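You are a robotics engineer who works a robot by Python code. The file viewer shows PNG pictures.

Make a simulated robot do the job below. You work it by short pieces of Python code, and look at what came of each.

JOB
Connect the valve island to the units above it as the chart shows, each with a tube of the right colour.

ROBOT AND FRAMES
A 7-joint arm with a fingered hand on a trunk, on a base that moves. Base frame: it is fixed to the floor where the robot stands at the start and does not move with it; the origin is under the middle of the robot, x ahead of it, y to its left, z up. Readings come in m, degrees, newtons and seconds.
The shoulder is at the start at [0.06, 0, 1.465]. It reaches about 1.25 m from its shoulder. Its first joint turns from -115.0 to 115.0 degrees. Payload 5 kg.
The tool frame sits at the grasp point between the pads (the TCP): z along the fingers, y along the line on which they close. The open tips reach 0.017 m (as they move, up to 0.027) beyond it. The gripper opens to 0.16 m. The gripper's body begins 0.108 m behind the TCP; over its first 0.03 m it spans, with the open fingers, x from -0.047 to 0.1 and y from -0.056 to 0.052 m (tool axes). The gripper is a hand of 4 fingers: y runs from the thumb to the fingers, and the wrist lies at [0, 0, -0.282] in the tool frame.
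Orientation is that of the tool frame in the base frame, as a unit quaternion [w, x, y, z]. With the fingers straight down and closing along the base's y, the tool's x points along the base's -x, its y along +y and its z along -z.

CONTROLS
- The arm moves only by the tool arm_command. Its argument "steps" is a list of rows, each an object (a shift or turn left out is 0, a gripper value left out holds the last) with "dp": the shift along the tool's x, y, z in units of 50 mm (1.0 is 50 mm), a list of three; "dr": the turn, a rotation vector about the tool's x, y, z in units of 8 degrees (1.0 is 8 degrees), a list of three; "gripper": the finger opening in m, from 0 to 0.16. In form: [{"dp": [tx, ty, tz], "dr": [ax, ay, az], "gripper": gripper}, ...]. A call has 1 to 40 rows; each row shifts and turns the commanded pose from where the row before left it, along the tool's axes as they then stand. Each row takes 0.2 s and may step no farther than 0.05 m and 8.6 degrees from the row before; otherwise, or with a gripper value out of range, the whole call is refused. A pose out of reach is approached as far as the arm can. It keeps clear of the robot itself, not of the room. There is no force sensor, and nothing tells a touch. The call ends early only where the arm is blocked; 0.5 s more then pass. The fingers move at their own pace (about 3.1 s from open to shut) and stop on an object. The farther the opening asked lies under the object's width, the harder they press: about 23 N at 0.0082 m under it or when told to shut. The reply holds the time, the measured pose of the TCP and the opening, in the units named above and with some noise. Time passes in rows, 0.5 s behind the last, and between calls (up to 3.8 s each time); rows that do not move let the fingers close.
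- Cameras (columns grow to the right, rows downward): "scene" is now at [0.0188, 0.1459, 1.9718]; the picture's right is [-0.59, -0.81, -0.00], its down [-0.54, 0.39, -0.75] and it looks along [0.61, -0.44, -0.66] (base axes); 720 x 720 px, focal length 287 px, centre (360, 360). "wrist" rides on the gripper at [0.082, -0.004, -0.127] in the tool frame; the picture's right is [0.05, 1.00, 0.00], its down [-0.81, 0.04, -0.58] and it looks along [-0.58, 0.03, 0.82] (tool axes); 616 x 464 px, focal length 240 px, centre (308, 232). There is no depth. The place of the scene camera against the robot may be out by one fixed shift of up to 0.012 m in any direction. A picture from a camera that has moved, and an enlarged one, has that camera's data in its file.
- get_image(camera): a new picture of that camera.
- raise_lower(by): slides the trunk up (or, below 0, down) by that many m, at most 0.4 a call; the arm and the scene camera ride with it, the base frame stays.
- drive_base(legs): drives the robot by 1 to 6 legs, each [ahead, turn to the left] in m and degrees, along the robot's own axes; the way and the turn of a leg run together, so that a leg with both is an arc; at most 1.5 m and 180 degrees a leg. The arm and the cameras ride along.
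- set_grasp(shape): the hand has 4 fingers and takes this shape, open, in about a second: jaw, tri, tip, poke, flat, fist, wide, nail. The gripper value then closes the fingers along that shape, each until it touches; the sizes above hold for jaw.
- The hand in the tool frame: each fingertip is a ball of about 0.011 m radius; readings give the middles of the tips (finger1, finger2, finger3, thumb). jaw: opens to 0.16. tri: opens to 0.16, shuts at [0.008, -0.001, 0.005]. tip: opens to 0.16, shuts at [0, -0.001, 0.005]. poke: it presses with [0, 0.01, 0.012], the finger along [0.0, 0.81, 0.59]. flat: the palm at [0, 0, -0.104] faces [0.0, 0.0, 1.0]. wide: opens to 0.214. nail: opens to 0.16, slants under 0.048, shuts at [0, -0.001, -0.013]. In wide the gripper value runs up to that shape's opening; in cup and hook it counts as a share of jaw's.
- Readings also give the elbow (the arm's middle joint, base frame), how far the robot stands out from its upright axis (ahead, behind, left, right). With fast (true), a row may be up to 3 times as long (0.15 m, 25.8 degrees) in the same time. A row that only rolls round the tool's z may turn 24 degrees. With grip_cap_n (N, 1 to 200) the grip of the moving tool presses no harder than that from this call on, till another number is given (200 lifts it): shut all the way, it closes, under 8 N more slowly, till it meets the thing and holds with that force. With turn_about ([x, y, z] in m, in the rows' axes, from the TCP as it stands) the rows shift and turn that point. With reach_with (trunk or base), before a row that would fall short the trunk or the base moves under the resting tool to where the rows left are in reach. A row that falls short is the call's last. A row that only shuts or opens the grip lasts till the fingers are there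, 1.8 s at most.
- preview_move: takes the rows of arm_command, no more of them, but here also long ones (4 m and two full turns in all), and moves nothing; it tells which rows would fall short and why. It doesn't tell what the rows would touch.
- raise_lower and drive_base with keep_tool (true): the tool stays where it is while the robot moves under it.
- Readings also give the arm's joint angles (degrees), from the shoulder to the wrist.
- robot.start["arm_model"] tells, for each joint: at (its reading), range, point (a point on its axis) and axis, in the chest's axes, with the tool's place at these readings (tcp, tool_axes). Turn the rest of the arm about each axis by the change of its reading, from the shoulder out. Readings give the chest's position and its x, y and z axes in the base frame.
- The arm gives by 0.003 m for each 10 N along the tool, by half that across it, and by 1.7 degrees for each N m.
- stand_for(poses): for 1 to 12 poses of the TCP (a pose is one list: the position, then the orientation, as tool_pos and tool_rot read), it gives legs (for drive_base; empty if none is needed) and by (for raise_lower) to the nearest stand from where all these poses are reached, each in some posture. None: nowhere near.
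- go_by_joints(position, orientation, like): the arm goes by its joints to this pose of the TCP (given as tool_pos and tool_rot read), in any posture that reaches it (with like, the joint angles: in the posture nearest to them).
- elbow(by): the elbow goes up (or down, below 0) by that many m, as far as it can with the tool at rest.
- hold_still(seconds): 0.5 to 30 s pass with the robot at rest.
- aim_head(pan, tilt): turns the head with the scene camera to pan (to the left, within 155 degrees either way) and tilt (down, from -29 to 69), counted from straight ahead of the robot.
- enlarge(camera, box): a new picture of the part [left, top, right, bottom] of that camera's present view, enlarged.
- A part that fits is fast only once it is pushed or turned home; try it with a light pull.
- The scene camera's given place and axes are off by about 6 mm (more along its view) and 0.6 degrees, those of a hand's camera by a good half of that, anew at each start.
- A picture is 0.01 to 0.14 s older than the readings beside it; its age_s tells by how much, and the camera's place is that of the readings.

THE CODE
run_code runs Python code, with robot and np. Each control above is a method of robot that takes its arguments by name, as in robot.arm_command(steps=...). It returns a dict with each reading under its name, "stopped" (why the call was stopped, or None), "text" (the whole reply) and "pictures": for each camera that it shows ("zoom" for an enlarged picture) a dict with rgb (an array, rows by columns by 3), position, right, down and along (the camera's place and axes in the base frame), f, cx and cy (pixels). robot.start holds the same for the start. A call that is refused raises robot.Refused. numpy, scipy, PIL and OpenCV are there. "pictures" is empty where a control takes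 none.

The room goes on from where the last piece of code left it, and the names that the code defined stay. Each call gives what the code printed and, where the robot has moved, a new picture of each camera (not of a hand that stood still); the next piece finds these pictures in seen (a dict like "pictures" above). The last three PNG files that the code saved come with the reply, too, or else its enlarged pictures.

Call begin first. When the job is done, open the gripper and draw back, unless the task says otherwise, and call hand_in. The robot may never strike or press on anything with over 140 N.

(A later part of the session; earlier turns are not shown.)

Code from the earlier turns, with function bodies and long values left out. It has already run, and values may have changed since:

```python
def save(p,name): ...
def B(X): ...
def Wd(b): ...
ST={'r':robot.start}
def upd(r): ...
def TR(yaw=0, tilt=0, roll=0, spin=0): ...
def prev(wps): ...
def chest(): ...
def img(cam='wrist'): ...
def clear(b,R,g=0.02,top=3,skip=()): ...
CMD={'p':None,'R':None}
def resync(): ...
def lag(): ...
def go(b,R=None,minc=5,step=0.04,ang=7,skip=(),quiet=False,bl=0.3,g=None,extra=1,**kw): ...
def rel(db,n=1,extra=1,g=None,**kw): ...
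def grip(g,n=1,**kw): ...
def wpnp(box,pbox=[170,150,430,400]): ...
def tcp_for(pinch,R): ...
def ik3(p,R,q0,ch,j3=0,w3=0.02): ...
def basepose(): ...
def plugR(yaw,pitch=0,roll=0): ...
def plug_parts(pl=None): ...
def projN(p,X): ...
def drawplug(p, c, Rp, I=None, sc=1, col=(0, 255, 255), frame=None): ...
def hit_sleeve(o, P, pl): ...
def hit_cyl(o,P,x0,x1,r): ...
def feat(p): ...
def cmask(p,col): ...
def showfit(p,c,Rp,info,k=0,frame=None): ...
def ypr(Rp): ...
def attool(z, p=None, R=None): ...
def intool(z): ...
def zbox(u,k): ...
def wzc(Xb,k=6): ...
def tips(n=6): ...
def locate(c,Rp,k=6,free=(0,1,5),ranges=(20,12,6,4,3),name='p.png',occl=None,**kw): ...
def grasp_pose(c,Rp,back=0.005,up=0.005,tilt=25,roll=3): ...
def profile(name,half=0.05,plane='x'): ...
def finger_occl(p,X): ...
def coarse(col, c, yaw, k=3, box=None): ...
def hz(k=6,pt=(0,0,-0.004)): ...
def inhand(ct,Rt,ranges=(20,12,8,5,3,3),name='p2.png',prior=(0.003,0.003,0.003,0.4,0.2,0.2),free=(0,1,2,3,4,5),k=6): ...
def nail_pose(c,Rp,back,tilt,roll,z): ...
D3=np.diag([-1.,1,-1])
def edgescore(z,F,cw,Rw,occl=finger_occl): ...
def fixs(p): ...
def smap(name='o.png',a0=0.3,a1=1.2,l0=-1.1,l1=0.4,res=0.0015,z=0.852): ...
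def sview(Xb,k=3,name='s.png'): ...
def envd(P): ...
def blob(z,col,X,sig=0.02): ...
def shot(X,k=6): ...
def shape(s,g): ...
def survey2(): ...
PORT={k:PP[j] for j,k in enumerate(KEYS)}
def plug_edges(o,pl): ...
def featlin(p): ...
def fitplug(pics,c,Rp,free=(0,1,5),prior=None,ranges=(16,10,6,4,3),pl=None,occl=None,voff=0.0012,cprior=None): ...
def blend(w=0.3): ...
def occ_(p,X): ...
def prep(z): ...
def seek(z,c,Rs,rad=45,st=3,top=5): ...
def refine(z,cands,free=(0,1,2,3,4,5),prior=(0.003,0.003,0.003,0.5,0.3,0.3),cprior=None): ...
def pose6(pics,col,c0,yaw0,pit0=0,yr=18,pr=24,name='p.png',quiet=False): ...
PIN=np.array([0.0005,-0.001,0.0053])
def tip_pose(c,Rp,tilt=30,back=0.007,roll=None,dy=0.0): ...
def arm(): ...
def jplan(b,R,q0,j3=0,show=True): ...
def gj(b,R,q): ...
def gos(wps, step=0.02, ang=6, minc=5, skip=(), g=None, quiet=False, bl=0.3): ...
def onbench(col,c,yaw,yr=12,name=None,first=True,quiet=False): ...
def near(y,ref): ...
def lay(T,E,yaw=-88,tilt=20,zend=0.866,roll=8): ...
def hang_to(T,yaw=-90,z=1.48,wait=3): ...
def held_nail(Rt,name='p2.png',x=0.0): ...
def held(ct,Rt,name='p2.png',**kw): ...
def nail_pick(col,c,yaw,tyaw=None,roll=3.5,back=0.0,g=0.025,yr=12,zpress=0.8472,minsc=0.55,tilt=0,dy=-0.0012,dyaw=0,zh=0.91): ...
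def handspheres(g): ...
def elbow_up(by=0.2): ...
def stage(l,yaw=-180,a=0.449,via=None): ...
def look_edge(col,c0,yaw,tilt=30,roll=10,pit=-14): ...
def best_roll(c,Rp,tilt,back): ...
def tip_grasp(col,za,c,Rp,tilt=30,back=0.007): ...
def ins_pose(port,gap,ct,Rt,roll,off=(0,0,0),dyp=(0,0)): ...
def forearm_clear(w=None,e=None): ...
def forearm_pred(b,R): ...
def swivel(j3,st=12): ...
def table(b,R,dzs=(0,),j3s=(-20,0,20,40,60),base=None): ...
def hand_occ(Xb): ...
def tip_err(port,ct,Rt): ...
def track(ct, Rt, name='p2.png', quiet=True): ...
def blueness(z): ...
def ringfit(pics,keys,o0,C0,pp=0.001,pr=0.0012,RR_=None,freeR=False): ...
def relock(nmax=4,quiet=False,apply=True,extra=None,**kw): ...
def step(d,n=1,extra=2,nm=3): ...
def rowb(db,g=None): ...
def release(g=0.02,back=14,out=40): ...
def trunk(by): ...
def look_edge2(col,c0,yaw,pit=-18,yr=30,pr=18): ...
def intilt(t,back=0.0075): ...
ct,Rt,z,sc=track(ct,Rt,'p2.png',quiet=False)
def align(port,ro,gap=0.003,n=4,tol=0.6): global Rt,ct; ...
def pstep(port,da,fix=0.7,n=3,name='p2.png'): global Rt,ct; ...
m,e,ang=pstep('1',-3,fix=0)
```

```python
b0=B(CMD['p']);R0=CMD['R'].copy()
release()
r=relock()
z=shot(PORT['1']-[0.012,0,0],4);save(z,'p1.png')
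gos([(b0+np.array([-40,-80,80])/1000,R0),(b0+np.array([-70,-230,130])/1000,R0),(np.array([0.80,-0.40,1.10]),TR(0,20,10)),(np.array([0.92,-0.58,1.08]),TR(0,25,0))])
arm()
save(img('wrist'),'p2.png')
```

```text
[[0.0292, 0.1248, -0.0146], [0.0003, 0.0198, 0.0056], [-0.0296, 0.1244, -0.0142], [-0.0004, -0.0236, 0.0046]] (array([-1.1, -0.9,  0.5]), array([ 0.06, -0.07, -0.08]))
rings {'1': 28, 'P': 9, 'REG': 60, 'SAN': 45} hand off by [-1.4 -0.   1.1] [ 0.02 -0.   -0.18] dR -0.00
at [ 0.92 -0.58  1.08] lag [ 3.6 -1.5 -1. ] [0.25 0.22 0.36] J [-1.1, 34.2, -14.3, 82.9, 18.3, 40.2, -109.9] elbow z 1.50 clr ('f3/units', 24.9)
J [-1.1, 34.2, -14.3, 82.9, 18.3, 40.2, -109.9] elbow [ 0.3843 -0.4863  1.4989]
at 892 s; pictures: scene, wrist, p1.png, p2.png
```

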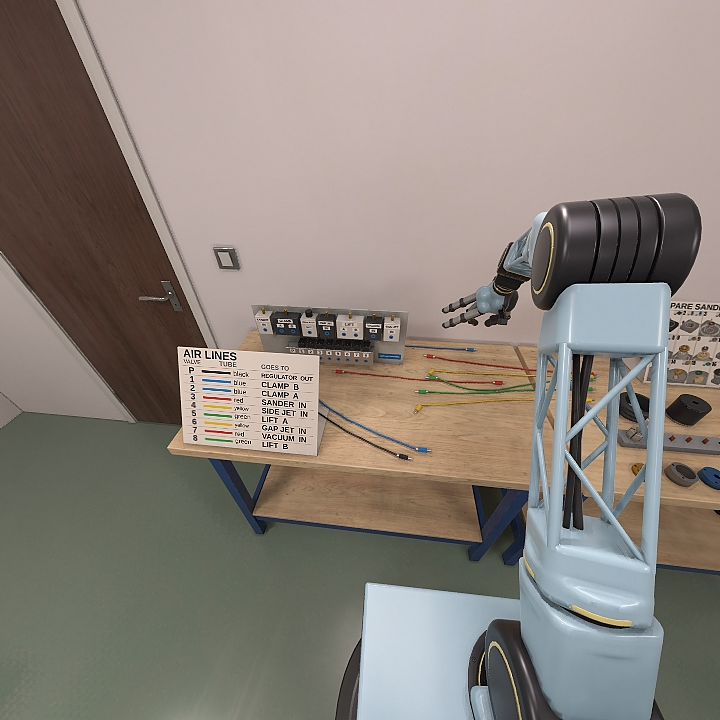

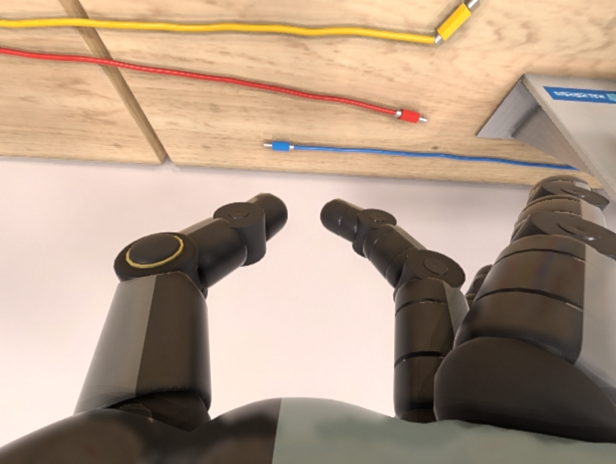

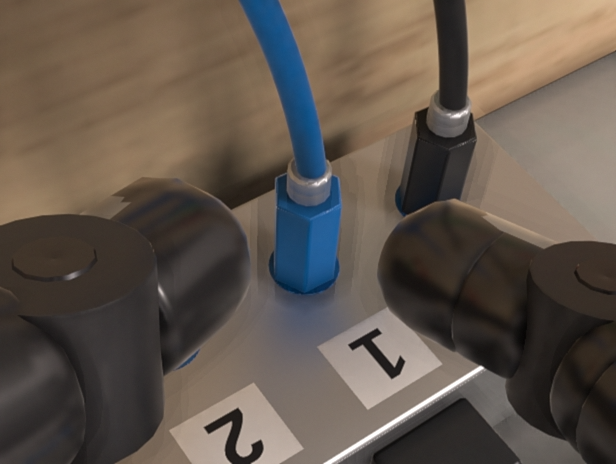

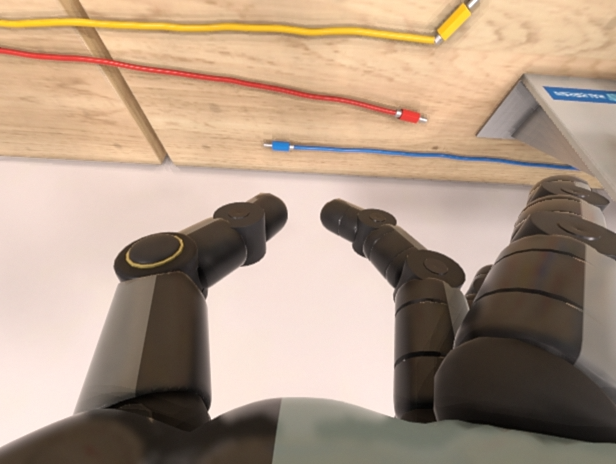

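```python
go([1.02,-0.62,0.97],TR(15,25,3),step=0.02)
c,Rp,s=onbench('blue',[1.063,-0.62],-90,12,name='p0.png')
for a in (1.063,1.045,1.03,1.015):
    for yw in (90,70):
        print(a,yw,clear([a,-0.62,0.86],TR(yw,0,3.5),0.025,3,skip=('bench',)))
for yw,tl in ((10,25),(20,25),(20,15),(30,10)):
    print(yw,tl,clear([1.088,-0.62,0.865],TR(yw,tl,3),0.0,4))
```

```text
at [ 1.02 -0.62  0.97] lag [ 3.4 -0.8 -0.1] [-0.11 -0.08  0.18] J [11.0, 52.9, -3.6, 61.7, 22.7, 46.2, -129.2] clr ('th/wall', 75.5)
plug [ 1.06   -0.6182  0.855 ] -92.0 score 0.87
1.063 90 [('wrist/wall', -35.7), ('th/wall', -31.0), ('palm/wall', -13.8)]
1.063 70 [('wrist/wall', -34.6), ('th/wall', -27.0), ('palm/wall', -19.9)]
1.045 90 [('wrist/wall', -17.7), ('th/wall', -13.0), ('palm/wall', 4.2)]
1.045 70 [('wrist/wall', -16.6), ('th/wall', -9.0), ('palm/wall', -1.9)]
1.03 90 [('wrist/wall', -2.7), ('th/wall', 2.0), ('palm/wall', 19.2)]
1.03 70 [('wrist/wall', -1.6), ('th/wall', 6.0), ('palm/wall', 13.1)]
1.015 90 [('wrist/wall', 12.3), ('th/wall', 17.0), ('palm/wall', 34.2)]
1.015 70 [('wrist/wall', 13.4), ('th/wall', 21.0), ('palm/wall', 28.1)]
10 25 [('th/bench', 0.8), ('f2/bench', 1.1), ('th/wall', 11.3), ('f1/bench', 13.3)]
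20 25 [('th/bench', 0.8), ('f2/bench', 1.1), ('th/wall', 6.4), ('f1/bench', 13.3)]
20 15 [('palm/wall', -2.8), ('th/wall', 0.1), ('th/bench', 0.5), ('f2/bench', 0.8)]
30 10 [('palm/wall', -19.5), ('th/wall', -14.1), ('wrist/wall', -10.6), ('th/bench', 0.4)]
at 895 s; pictures: scene, wrist, p0.png
```

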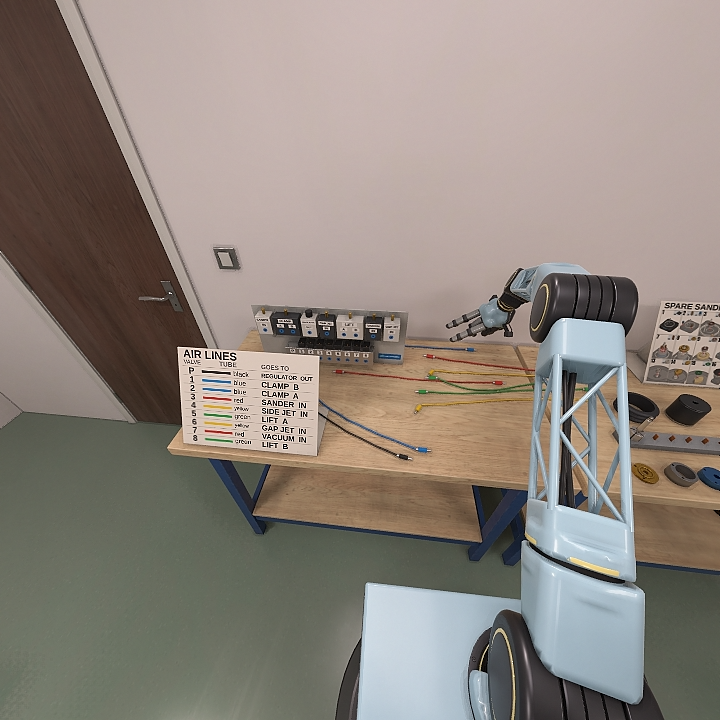

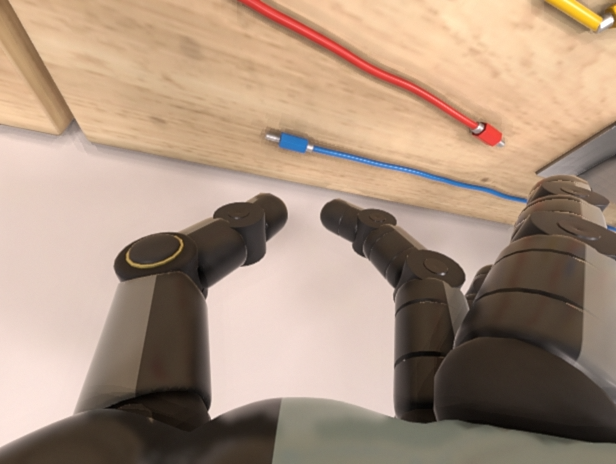

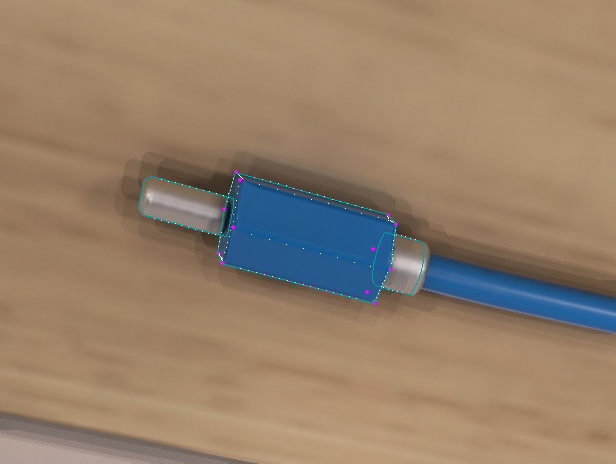

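```python
grip(0.002,1);blend(0.6)
R=TR(3,28,1)
go([1.06,-0.617,0.92],R,step=0.02)
c,Rp,s=onbench('blue',c,-92,3,name='p0.png',first=False)
a0=c[0]+0.0225
go([a0,c[1],0.885],R,step=0.01,minc=3)
go([a0,c[1],0.8658],R,step=0.006,minc=0,bl=0)
save(hz(4),'p1.png')
go([a0-0.03,c[1]+0.001,0.8658],R,step=0.005,minc=0,bl=0)
save(hz(4),'p2.png')
```

```text
at [ 1.06  -0.617  0.92 ] lag [ 0.5  0.9 -1.8] [ 0.08  0.17 -0.03] J [5.9, 57.6, -8.9, 60.2, 22.8, 37.1, -115.8] clr ('f3/wall', 28.7)
plug [ 1.0608 -0.6197  0.855 ] -91.8 score 0.84
Traceback (most recent call last):
  File "code126", line 6, in <module>
    go([a0,c[1],0.885],R,step=0.01,minc=3)
    ~~^^^^^^^^^^^^^^^^^^^^^^^^^^^^^^^^^^^^
  File "code20", line 30, in go
    if w[1]<minc: raise Exception('clearance %s'%(w,))
                  ^^^^^^^^^^^^^^^^^^^^^^^^^^^^^^^^^^^^
Exception: clearance ('f3/wall', -2.3)
at 898 s; pictures: scene, wrist, p0.png
```

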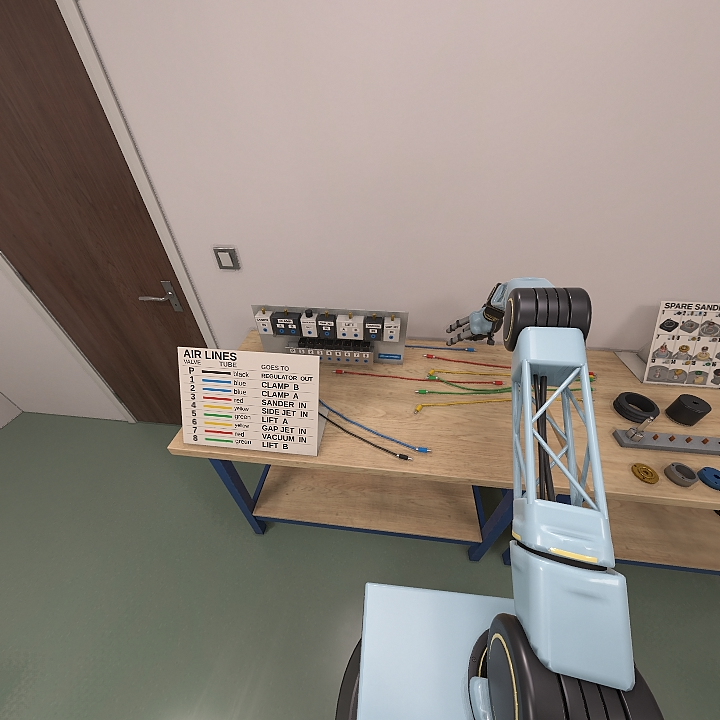

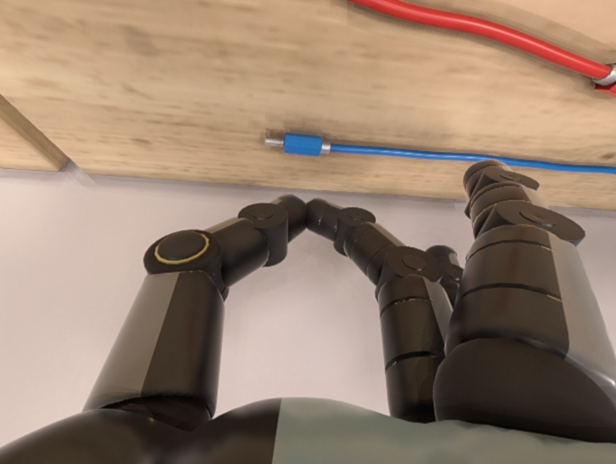

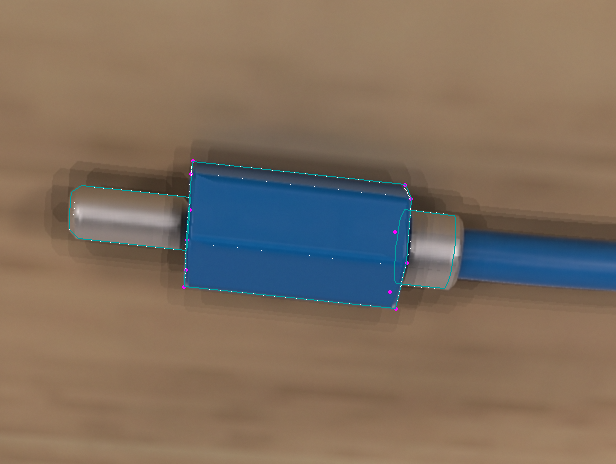

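```python
r=grip(0.012,1);r=grip(0.006,2);print(r['opening'],r['fingertips'])
for yw,tl,ro in ((8,20,2),(10,22,2),(12,25,3),(10,18,2)):
    print(yw,tl,ro,clear([1.083,-0.62,0.8662],TR(yw,tl,ro),r['opening'],5))
```

```text
0.0061 [[0.0297, 0.1195, -0.0102], [-0.0003, 0.0139, 0.0058], [-0.0294, 0.1241, -0.0135], [0.0007, -0.0147, 0.0039]]
8 20 2 [('th/bench', 1.9), ('f2/bench', 2.1), ('f1/bench', 10.9), ('f3/wall', 15.0), ('th/wall', 16.6)]
10 22 2 [('th/bench', 2.0), ('f2/bench', 2.1), ('f1/bench', 9.8), ('th/wall', 15.9), ('f3/wall', 20.2)]
12 25 3 [('th/bench', 1.8), ('f2/bench', 2.5), ('f1/bench', 10.2), ('th/wall', 15.3), ('f2/wall', 21.5)]
10 18 2 [('th/bench', 1.9), ('f2/bench', 2.0), ('f1/bench', 12.0), ('th/wall', 15.2), ('palm/wall', 16.2)]
at 900 s; pictures: scene, wrist
```

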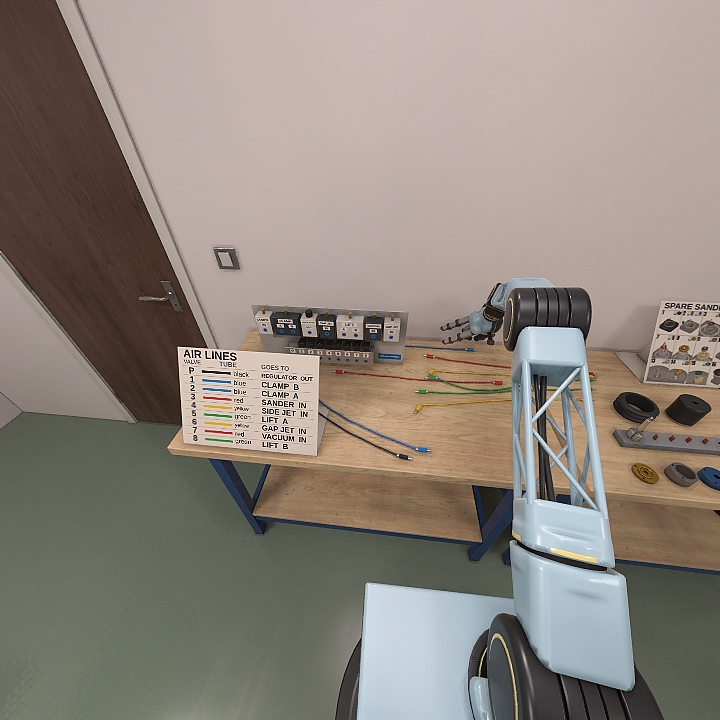

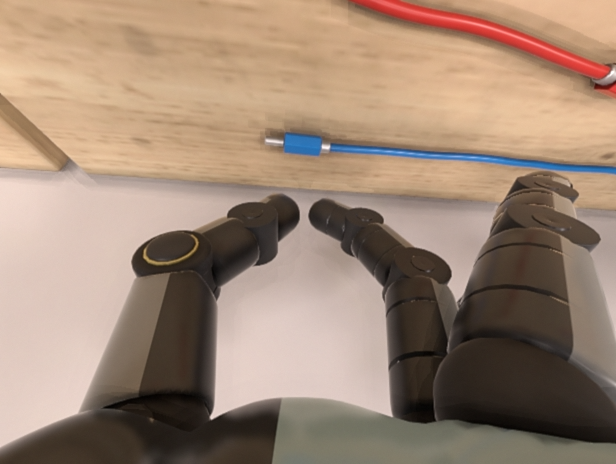

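```python
R=TR(8,20,2);a0=c[0]+0.0235;l0=c[1]+0.010
go([a0,l0,0.89],R,step=0.01,minc=3)
go([a0,l0,0.8662],R,step=0.006,minc=0,bl=0)
save(hz(4),'p1.png')
go([a0-0.03,l0+0.002,0.8662],R,step=0.005,minc=0,bl=0)
save(hz(4),'p2.png')
```

```text
at [ 1.0843 -0.6097  0.89  ] lag [-0.3 -0.  -0.2] [-0.21  0.25  0.14] J [6.8, 68.8, -9.6, 38.8, 19.6, 55.2, -114.5] clr ('f3/wall', 13.7)
at [ 1.0843 -0.6097  0.8662] lag [-0.4  0.5  4.6] [-0.07 -0.32  0.01] J [6.9, 69.8, -9.1, 39.6, 19.6, 53.1, -114.8] clr ('th/bench', 1.9)
at [ 1.0543 -0.6077  0.8662] lag [1.5 1.3 5.7] [-0.07 -0.57  0.34] J [6.0, 64.0, -9.8, 51.5, 22.1, 47.3, -118.3] clr ('th/bench', 1.9)
at 905 s; pictures: scene, wrist, p1.png, p2.png
```

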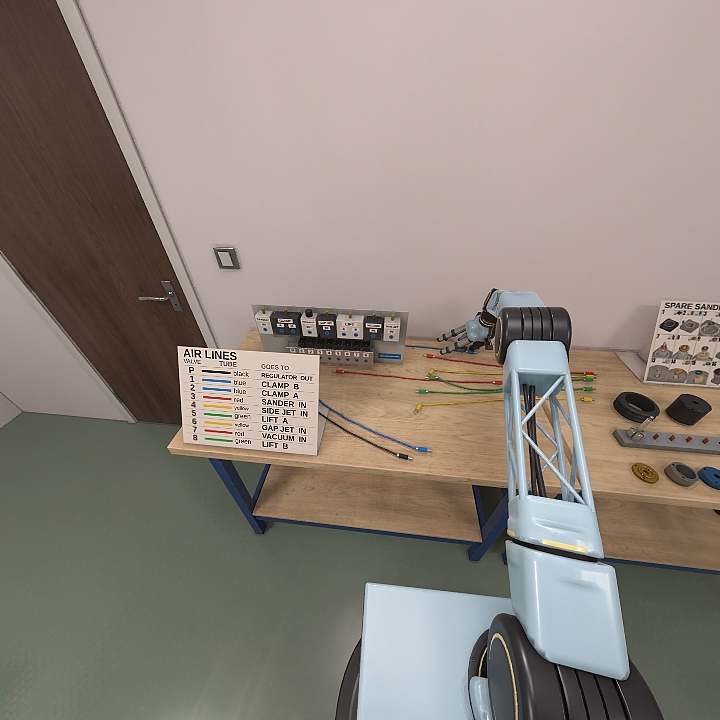

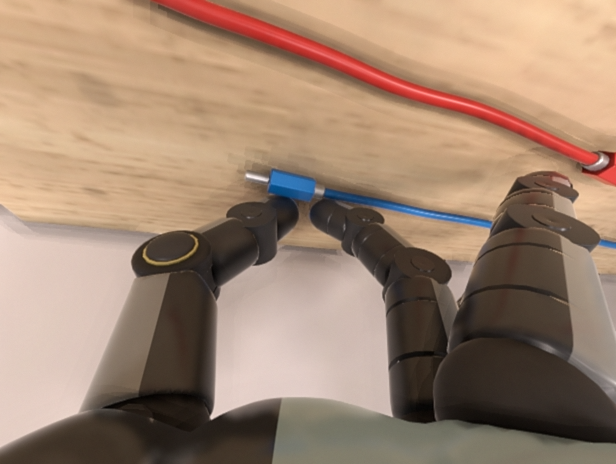

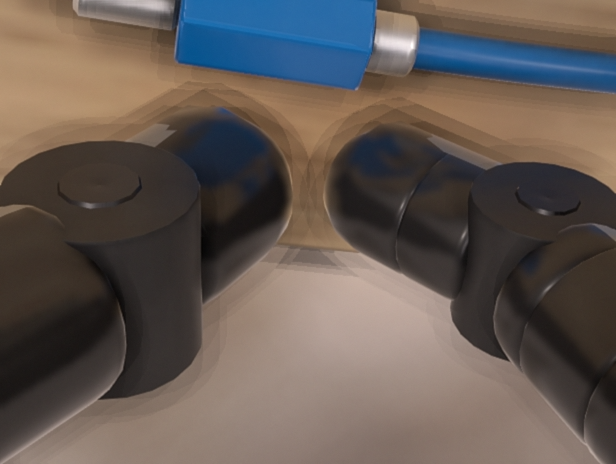

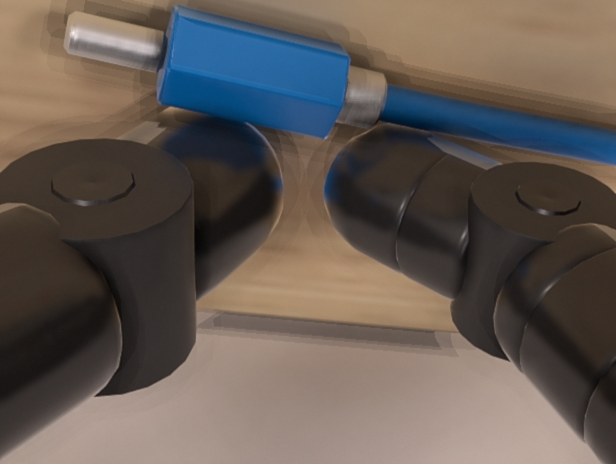

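```python
go([a0-0.032,l0+0.002,0.8715],R,step=0.005,minc=0,bl=0)
go([a0-0.065,l0+0.006,0.8715],R,step=0.005,minc=0,bl=0)
save(hz(3),'p2.png')
```

```text
at [ 1.0523 -0.6077  0.8715] lag [-1.   1.  -0.2] [ 0.11 -0.17  0.16] J [6.0, 63.5, -9.7, 52.2, 22.1, 47.4, -118.3] clr ('th/bench', 7.2)
at [ 1.0193 -0.6037  0.8715] lag [0.1 0.9 0.2] [ 0.24 -0.14  0.07] J [6.0, 58.8, -8.5, 62.0, 22.3, 42.4, -120.2] clr ('th/bench', 7.1)
at 907 s; pictures: scene, wrist, p2.png
```

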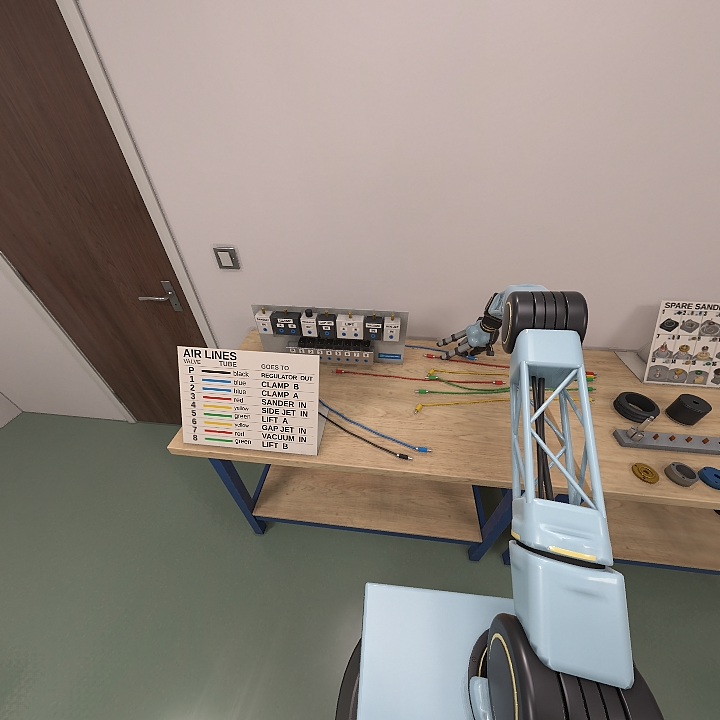

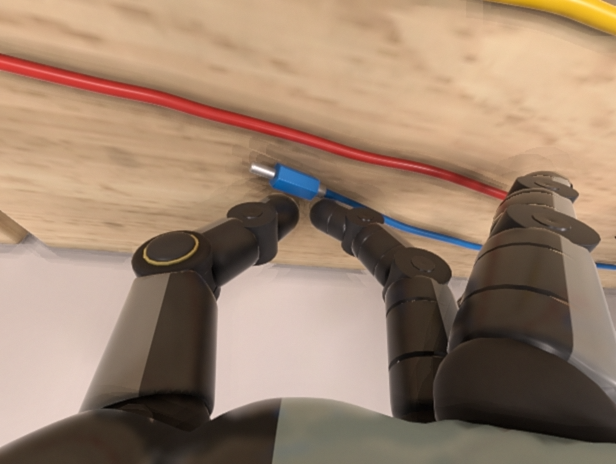

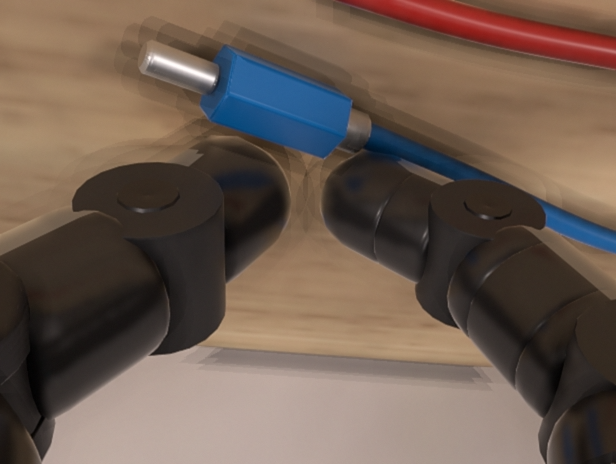

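```python
go([a0-0.06,l0+0.006,0.89],R,step=0.01,quiet=True)
go([0.98,-0.61,0.95],TR(10,10,2),step=0.02,quiet=True)
c,Rp,s=onbench('blue',[1.0,-0.612],-105,15,name='p0.png')
y=ypr(Rp)[0]
shape('nail',0.025)
print(clear([c[0],c[1],0.85],TR(y+180,0,3.5),0.025,4,skip=('bench',)))
print(prev([(Wd([0.97,-0.61,0.93]),TR(y+180,0,3.5)),(Wd([c[0],c[1],0.85]),TR(y+180,0,3.5))]))
table([c[0],c[1],0.85],TR(y+180,0,3.5),j3s=(0,20,40))
```

```text
plug [ 1.0023 -0.6128  0.855 ] -112.3 score 0.85
[('th/wall', 25.3), ('wrist/wall', 26.3), ('palm/wall', 40.4), ('cam/wall', 94.4)]
every row is in reach
fingertips at the last pose, as now bent (base frame): [[0.68, -0.813, 0.871], [0.779, -0.853, 0.863], [0.718, -0.767, 0.87], [0.816, -0.883, 0.862]]
dz 0 [   9.   79.   -0.   21.    1.   84. -166.] e 0.00 elbow [ 0.56 -0.56  1.17] ('wall', 68.2)
dz 0 [  12.   79.   20.   21.  -19.   84. -162.] e 0.00 elbow [ 0.56 -0.57  1.16] ('wall', 68.3)
dz 0 [  15.   81.   40.   21.  -38.   86. -159.] e 0.00 elbow [ 0.56 -0.58  1.16] ('wall', 68.4)
at 914 s; pictures: scene, wrist, p0.png
```

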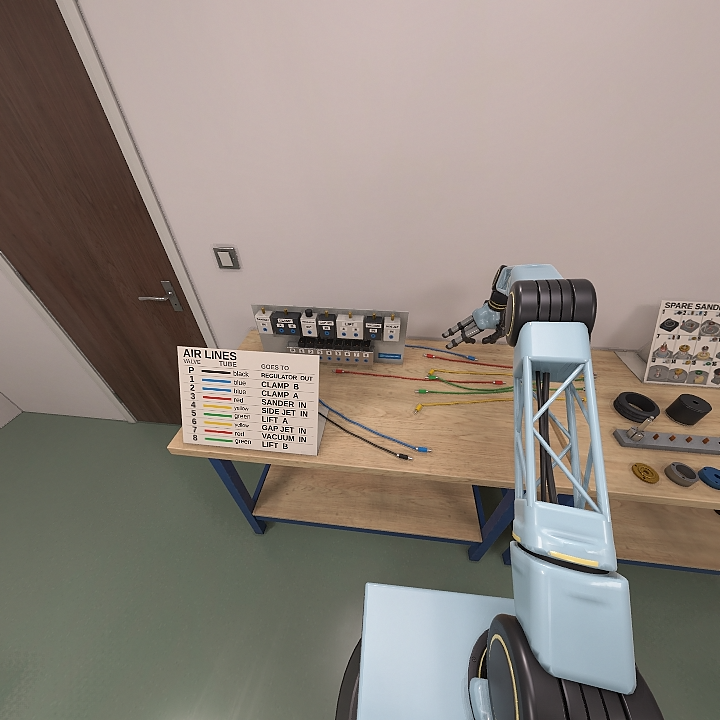

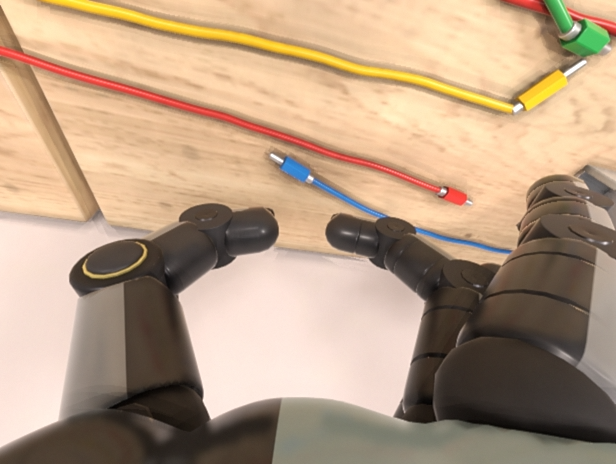

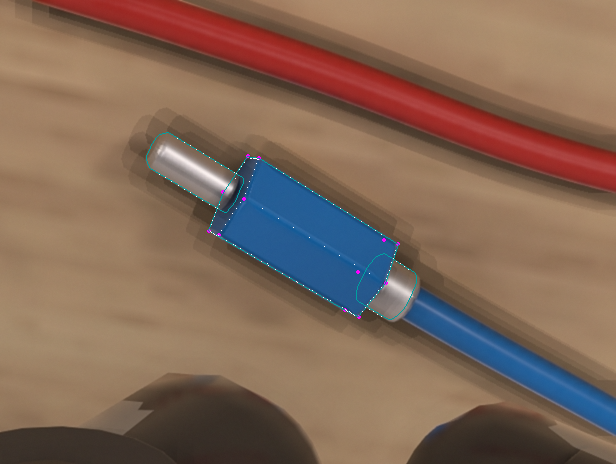

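```python
go([0.96,-0.61,0.93],TR(y+180,0,3.5),step=0.02,ang=6)
ct,Rt,z,sc=nail_pick('blue',c[:2],y,tyaw=y+180,g=0.023,yr=6,zh=0.90)
arm()
```

```text
at [ 0.96 -0.61  0.93] lag [-1.5  0.2  0.3] [-0.02 -0.06 -0.  ] J [8.2, 62.3, -2.4, 44.4, 3.1, 76.7, -166.7] clr ('th/wall', 67.6)
plug [ 1.0015 -0.612   0.855 ] -112.7 score 0.86
plug [ 1.002  -0.6114  0.855 ] -113.1 score 0.85
at [ 1.0008 -0.6103  0.8472] lag [-1.4 -1.1  3.6] [-0.04 -0.06  0.13] J [8.5, 77.4, -1.8, 23.5, 2.7, 82.5, -165.4] clr ('th/wall', 27.3)
down lag [-1.4 -1.1  3.6] opening 0.0122 0.0095
held rel [-179.9    1.1    1.1] pinch in plug [-0.3  7.6 -9.4] world [ 0.9946 -0.6083  0.8835] [-112.9    1.1   -2.4] score 0.77
J [8.5, 76.7, -1.6, 21.3, 2.5, 85.3, -165.2] elbow [ 0.562  -0.5555  1.1795]
at 927 s; pictures: scene, wrist, p0.png, p1.png, p2.png
```

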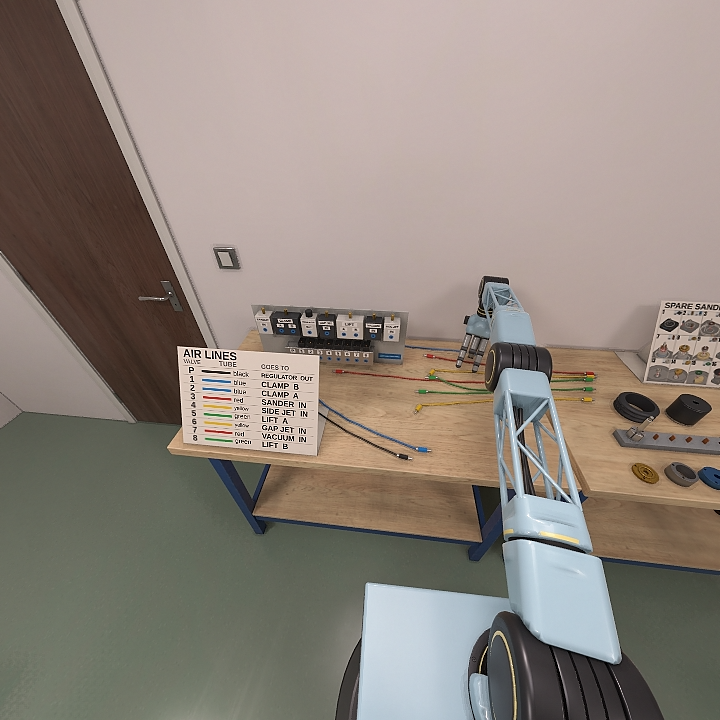

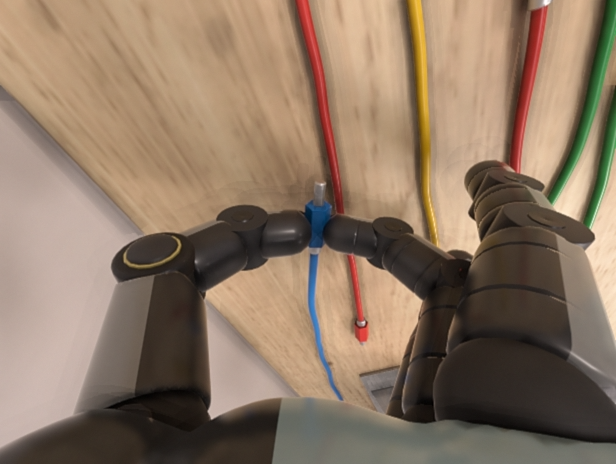

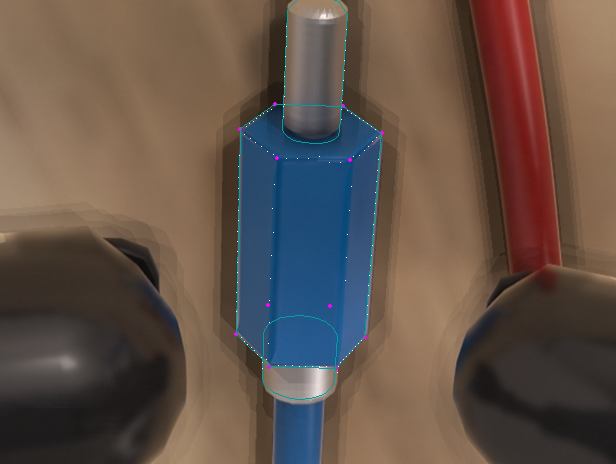

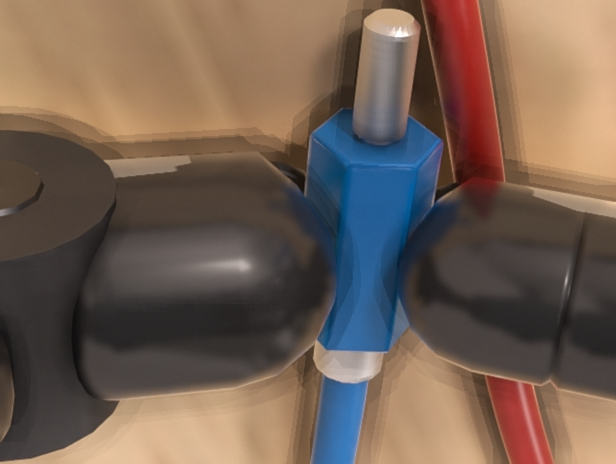

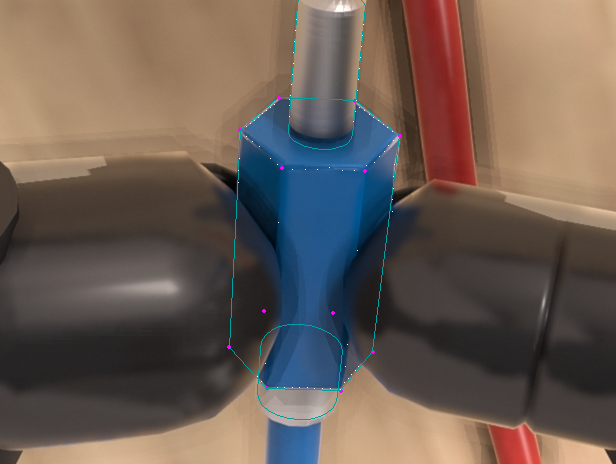

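```python
gos([([0.96,-0.68,0.93],TR(62,0,3)),([0.88,-0.82,0.97],TR(55,0,0)),([0.82,-0.88,1.05],TR(55,0,0))],step=0.012,ang=4)
z=sview([1.0,-0.45,0.86],3,'s0.png')
```

```text
at [ 0.82 -0.88  1.05] lag [-0.7 -0.3  0.2] [ 0.09  0.07 -0.04] J [28.6, 46.9, 0.1, 59.3, -0.2, 74.0, -172.4] elbow z 1.42 clr ('f1/bench', 28.3)
at 934 s; pictures: scene, wrist, s0.png
```

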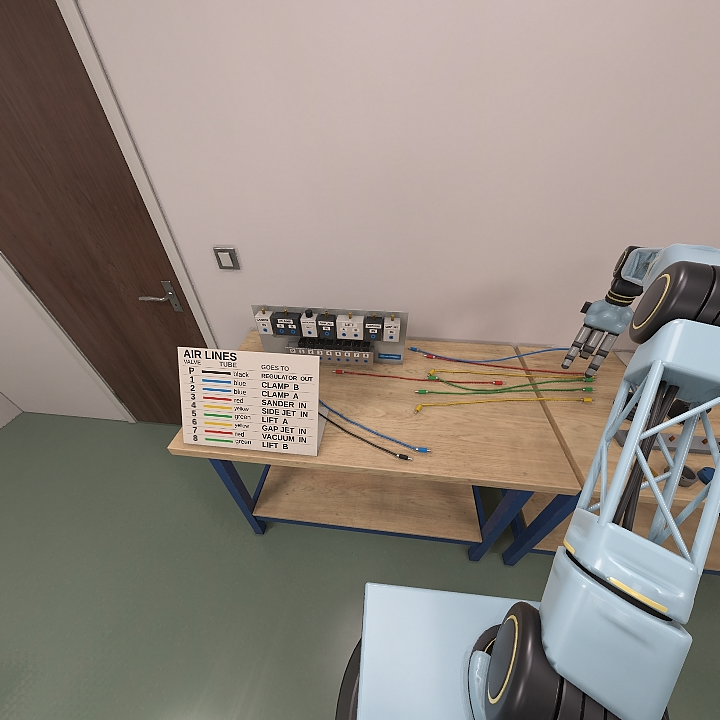

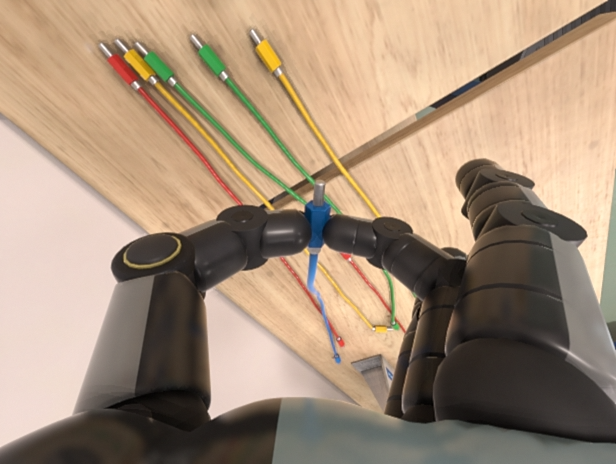

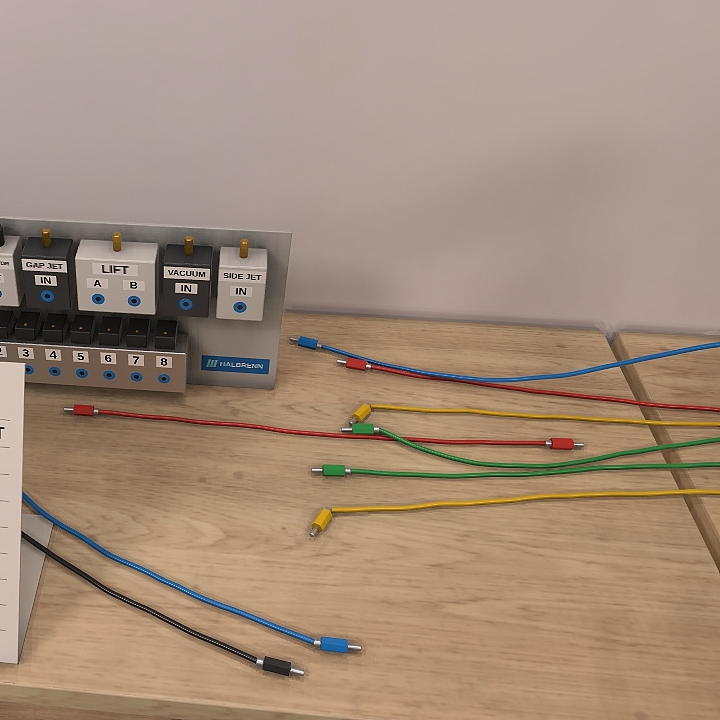

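```python
def trunk_to(zc):
    by=zc-chest()[0][2]
    for i in range(2):
        if abs(by)<0.03: break
        r=upd(robot.raise_lower(by=float(np.clip(by,-0.4,0.4)),keep_tool=True));by=zc-chest()[0][2]
    print('trunk',r['stopped'] if i or abs(by)>=0.03 else None,'chest z %.3f'%chest()[0][2],'lag',lag()[0]);arm()
    if np.linalg.norm(lag()[0])>4: resync()
trunk_to(1.48)
gos([([0.86,-0.78,1.22],TR(55,0,0)),([0.90,-0.62,1.40],TR(55,0,0)),([0.90,-0.55,1.50],TR(50,0,0))],step=0.018,ang=4)
gos([([0.78,-0.70,1.50],TR(30,0,0)),([0.70,-0.88,1.50],TR(10,0,0))],step=0.01,ang=4)
upd(robot.hold_still(seconds=3));print(ST['r']['opening'])
```

```text
trunk None chest z 1.479 lag [-0.6  0.6 -0.3]
J [28.5, 69.4, 0.0, 63.7, -0.2, 47.2, -172.4] elbow [ 0.4966 -0.7101  1.6139]
at [ 0.9  -0.55  1.5 ] lag [1.5 1.2 2.7] [-0.16  0.03  0.03] J [10.8, 43.9, 12.1, 55.2, -8.5, 81.6, -139.9] elbow z 1.81 clr ('th/wall', 139.7)
at [ 0.7  -0.88  1.5 ] lag [0.9 0.8 2.4] [-0.05  0.22  0.22] J [33.3, 30.9, 1.0, 77.2, -0.6, 72.1, -131.5] elbow z 1.89 clr ('wrist/wall', 154.4)
0.0078
at 960 s; pictures: scene, wrist
```

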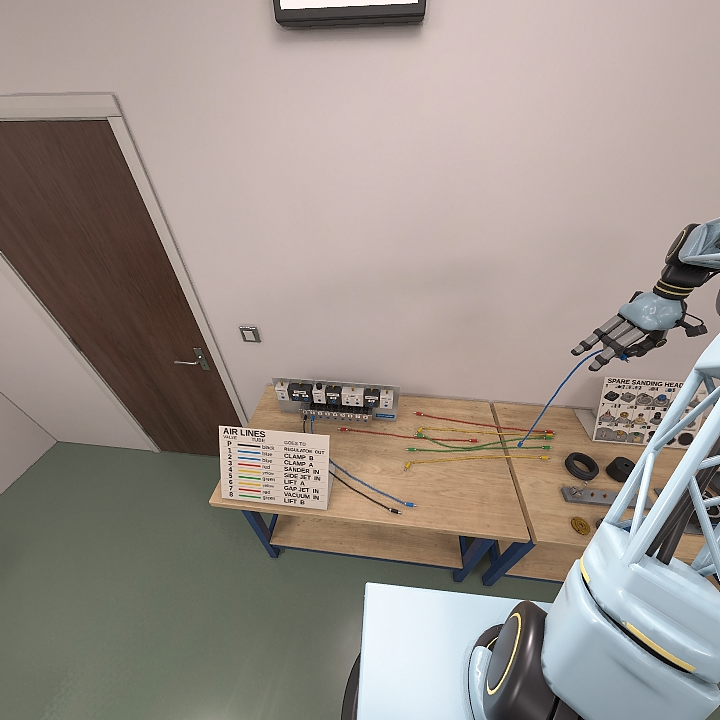

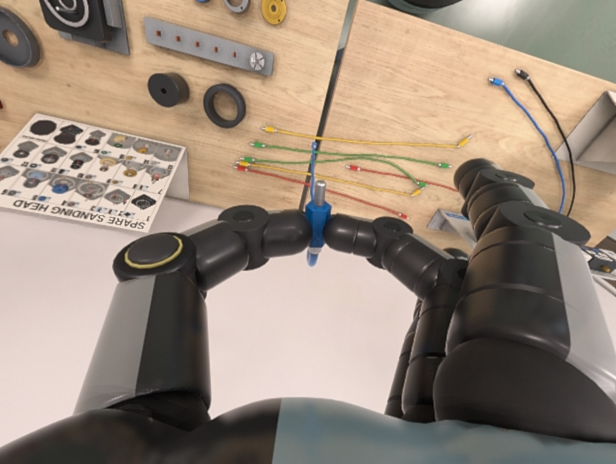

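```python
def lay_stage(l=-0.60,a=0.435):
    gos([([0.64,-0.915,1.50],TR(10,0,0))],step=0.008,quiet=True);upd(robot.hold_still(seconds=1.5))
    gos([([0.64,-0.88,1.43],TR(15,0,0)),([0.63,-0.76,1.30],TR(15,0,0)),([0.60,l-0.06,1.16],TR(10,0,0)),([0.52,l-0.01,1.0],TR(0,0,0)),([a+0.015,l,0.90],TR(0,0,0)),([a,l,0.857],TR(0,0,0))],step=0.02,ang=5,minc=2)
    if np.linalg.norm(lag()[0])>5: raise Exception('lag')
    grip(0.03,1,grip_cap_n=200);rel([0,0,0.07],n=3,extra=0)
    return np.array([a-0.002,l,0.838])
c0=lay_stage()
gos([([0.45,-0.60,0.95],TR(-90,0,0)),([0.447,-0.60,0.925],TR(-180,0,5))],step=0.03,ang=7.8,quiet=True)
za,c,Rp,s=look_edge2('blue',c0,-180,-20,yr=36,pr=18)
arm()
```

```text
at [ 0.435 -0.6    0.857] lag [ 2.  -0.  -0.1] [-0.24  0.08 -0.03] J [19.1, 72.2, 1.2, 126.1, 4.4, -18.3, -111.9] elbow z 1.59 clr ('f3/bench', 2.6)
  view [ 0.4364 -0.5982  0.8436] [-156.6  -12.9  -10.3] score 0.86
pose [ 0.4364 -0.5982  0.8436] [-156.6  -12.9  -10.3]
J [52.7, 75.9, 35.5, 131.4, 58.8, -45.9, -2.9] elbow [ 0.3907 -0.8631  1.5661]
at 989 s; pictures: scene, wrist, p0.png
```

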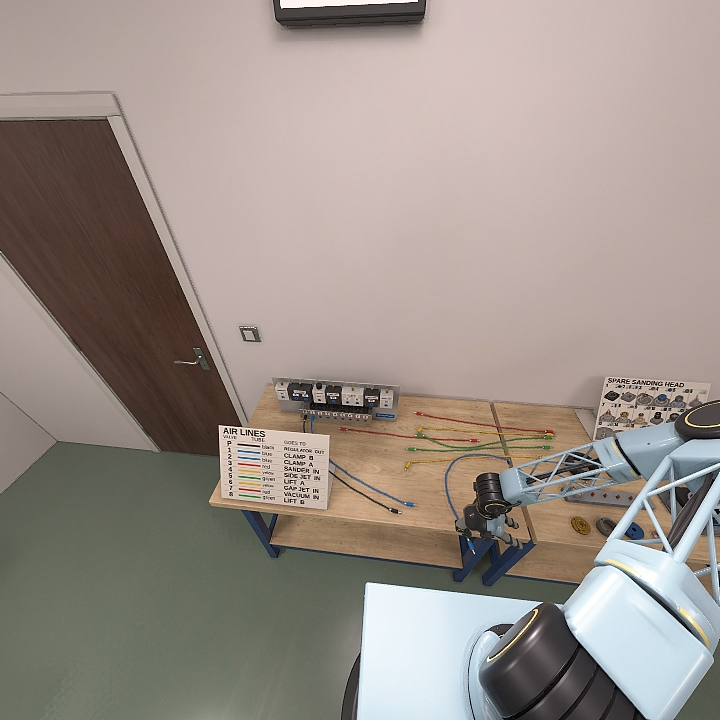

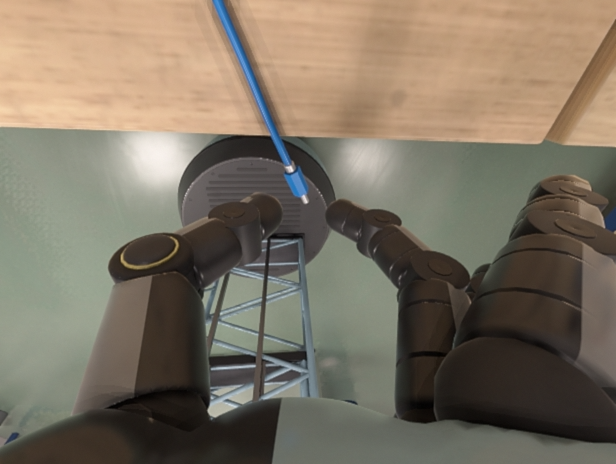

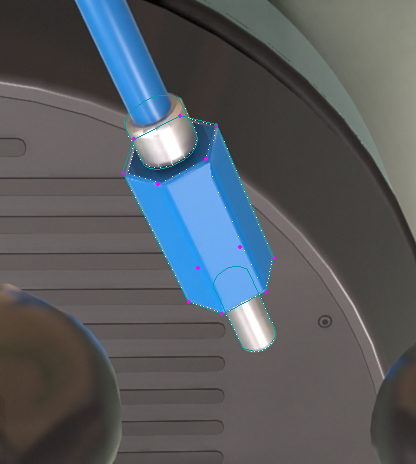

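```python
ct,Rt,z,sc=tip_grasp('blue',za,c,Rp,back=0.0062)
arm()
```

```text
plug [ 0.4349 -0.5972  0.8439] [-156.6  -13.4  -10.1] score 0.83 roll 21
before closing [-5.4 -0.1  0.7] score 0.81
opening 0.0101 0.0094
held rel [ -0.7 -27.9  24.5] pinch in plug [-5.8 -0.1  0.3] world [ 0.4353 -0.5972  0.879 ] [-158.   -11.7   45.5] score 0.72
J [33.1, 80.6, 30.0, 122.5, 72.5, -58.9, -14.0] elbow [ 0.5018 -0.7348  1.5258]
at 995 s; pictures: scene, wrist, p0.png, p1.png, p2.png
```

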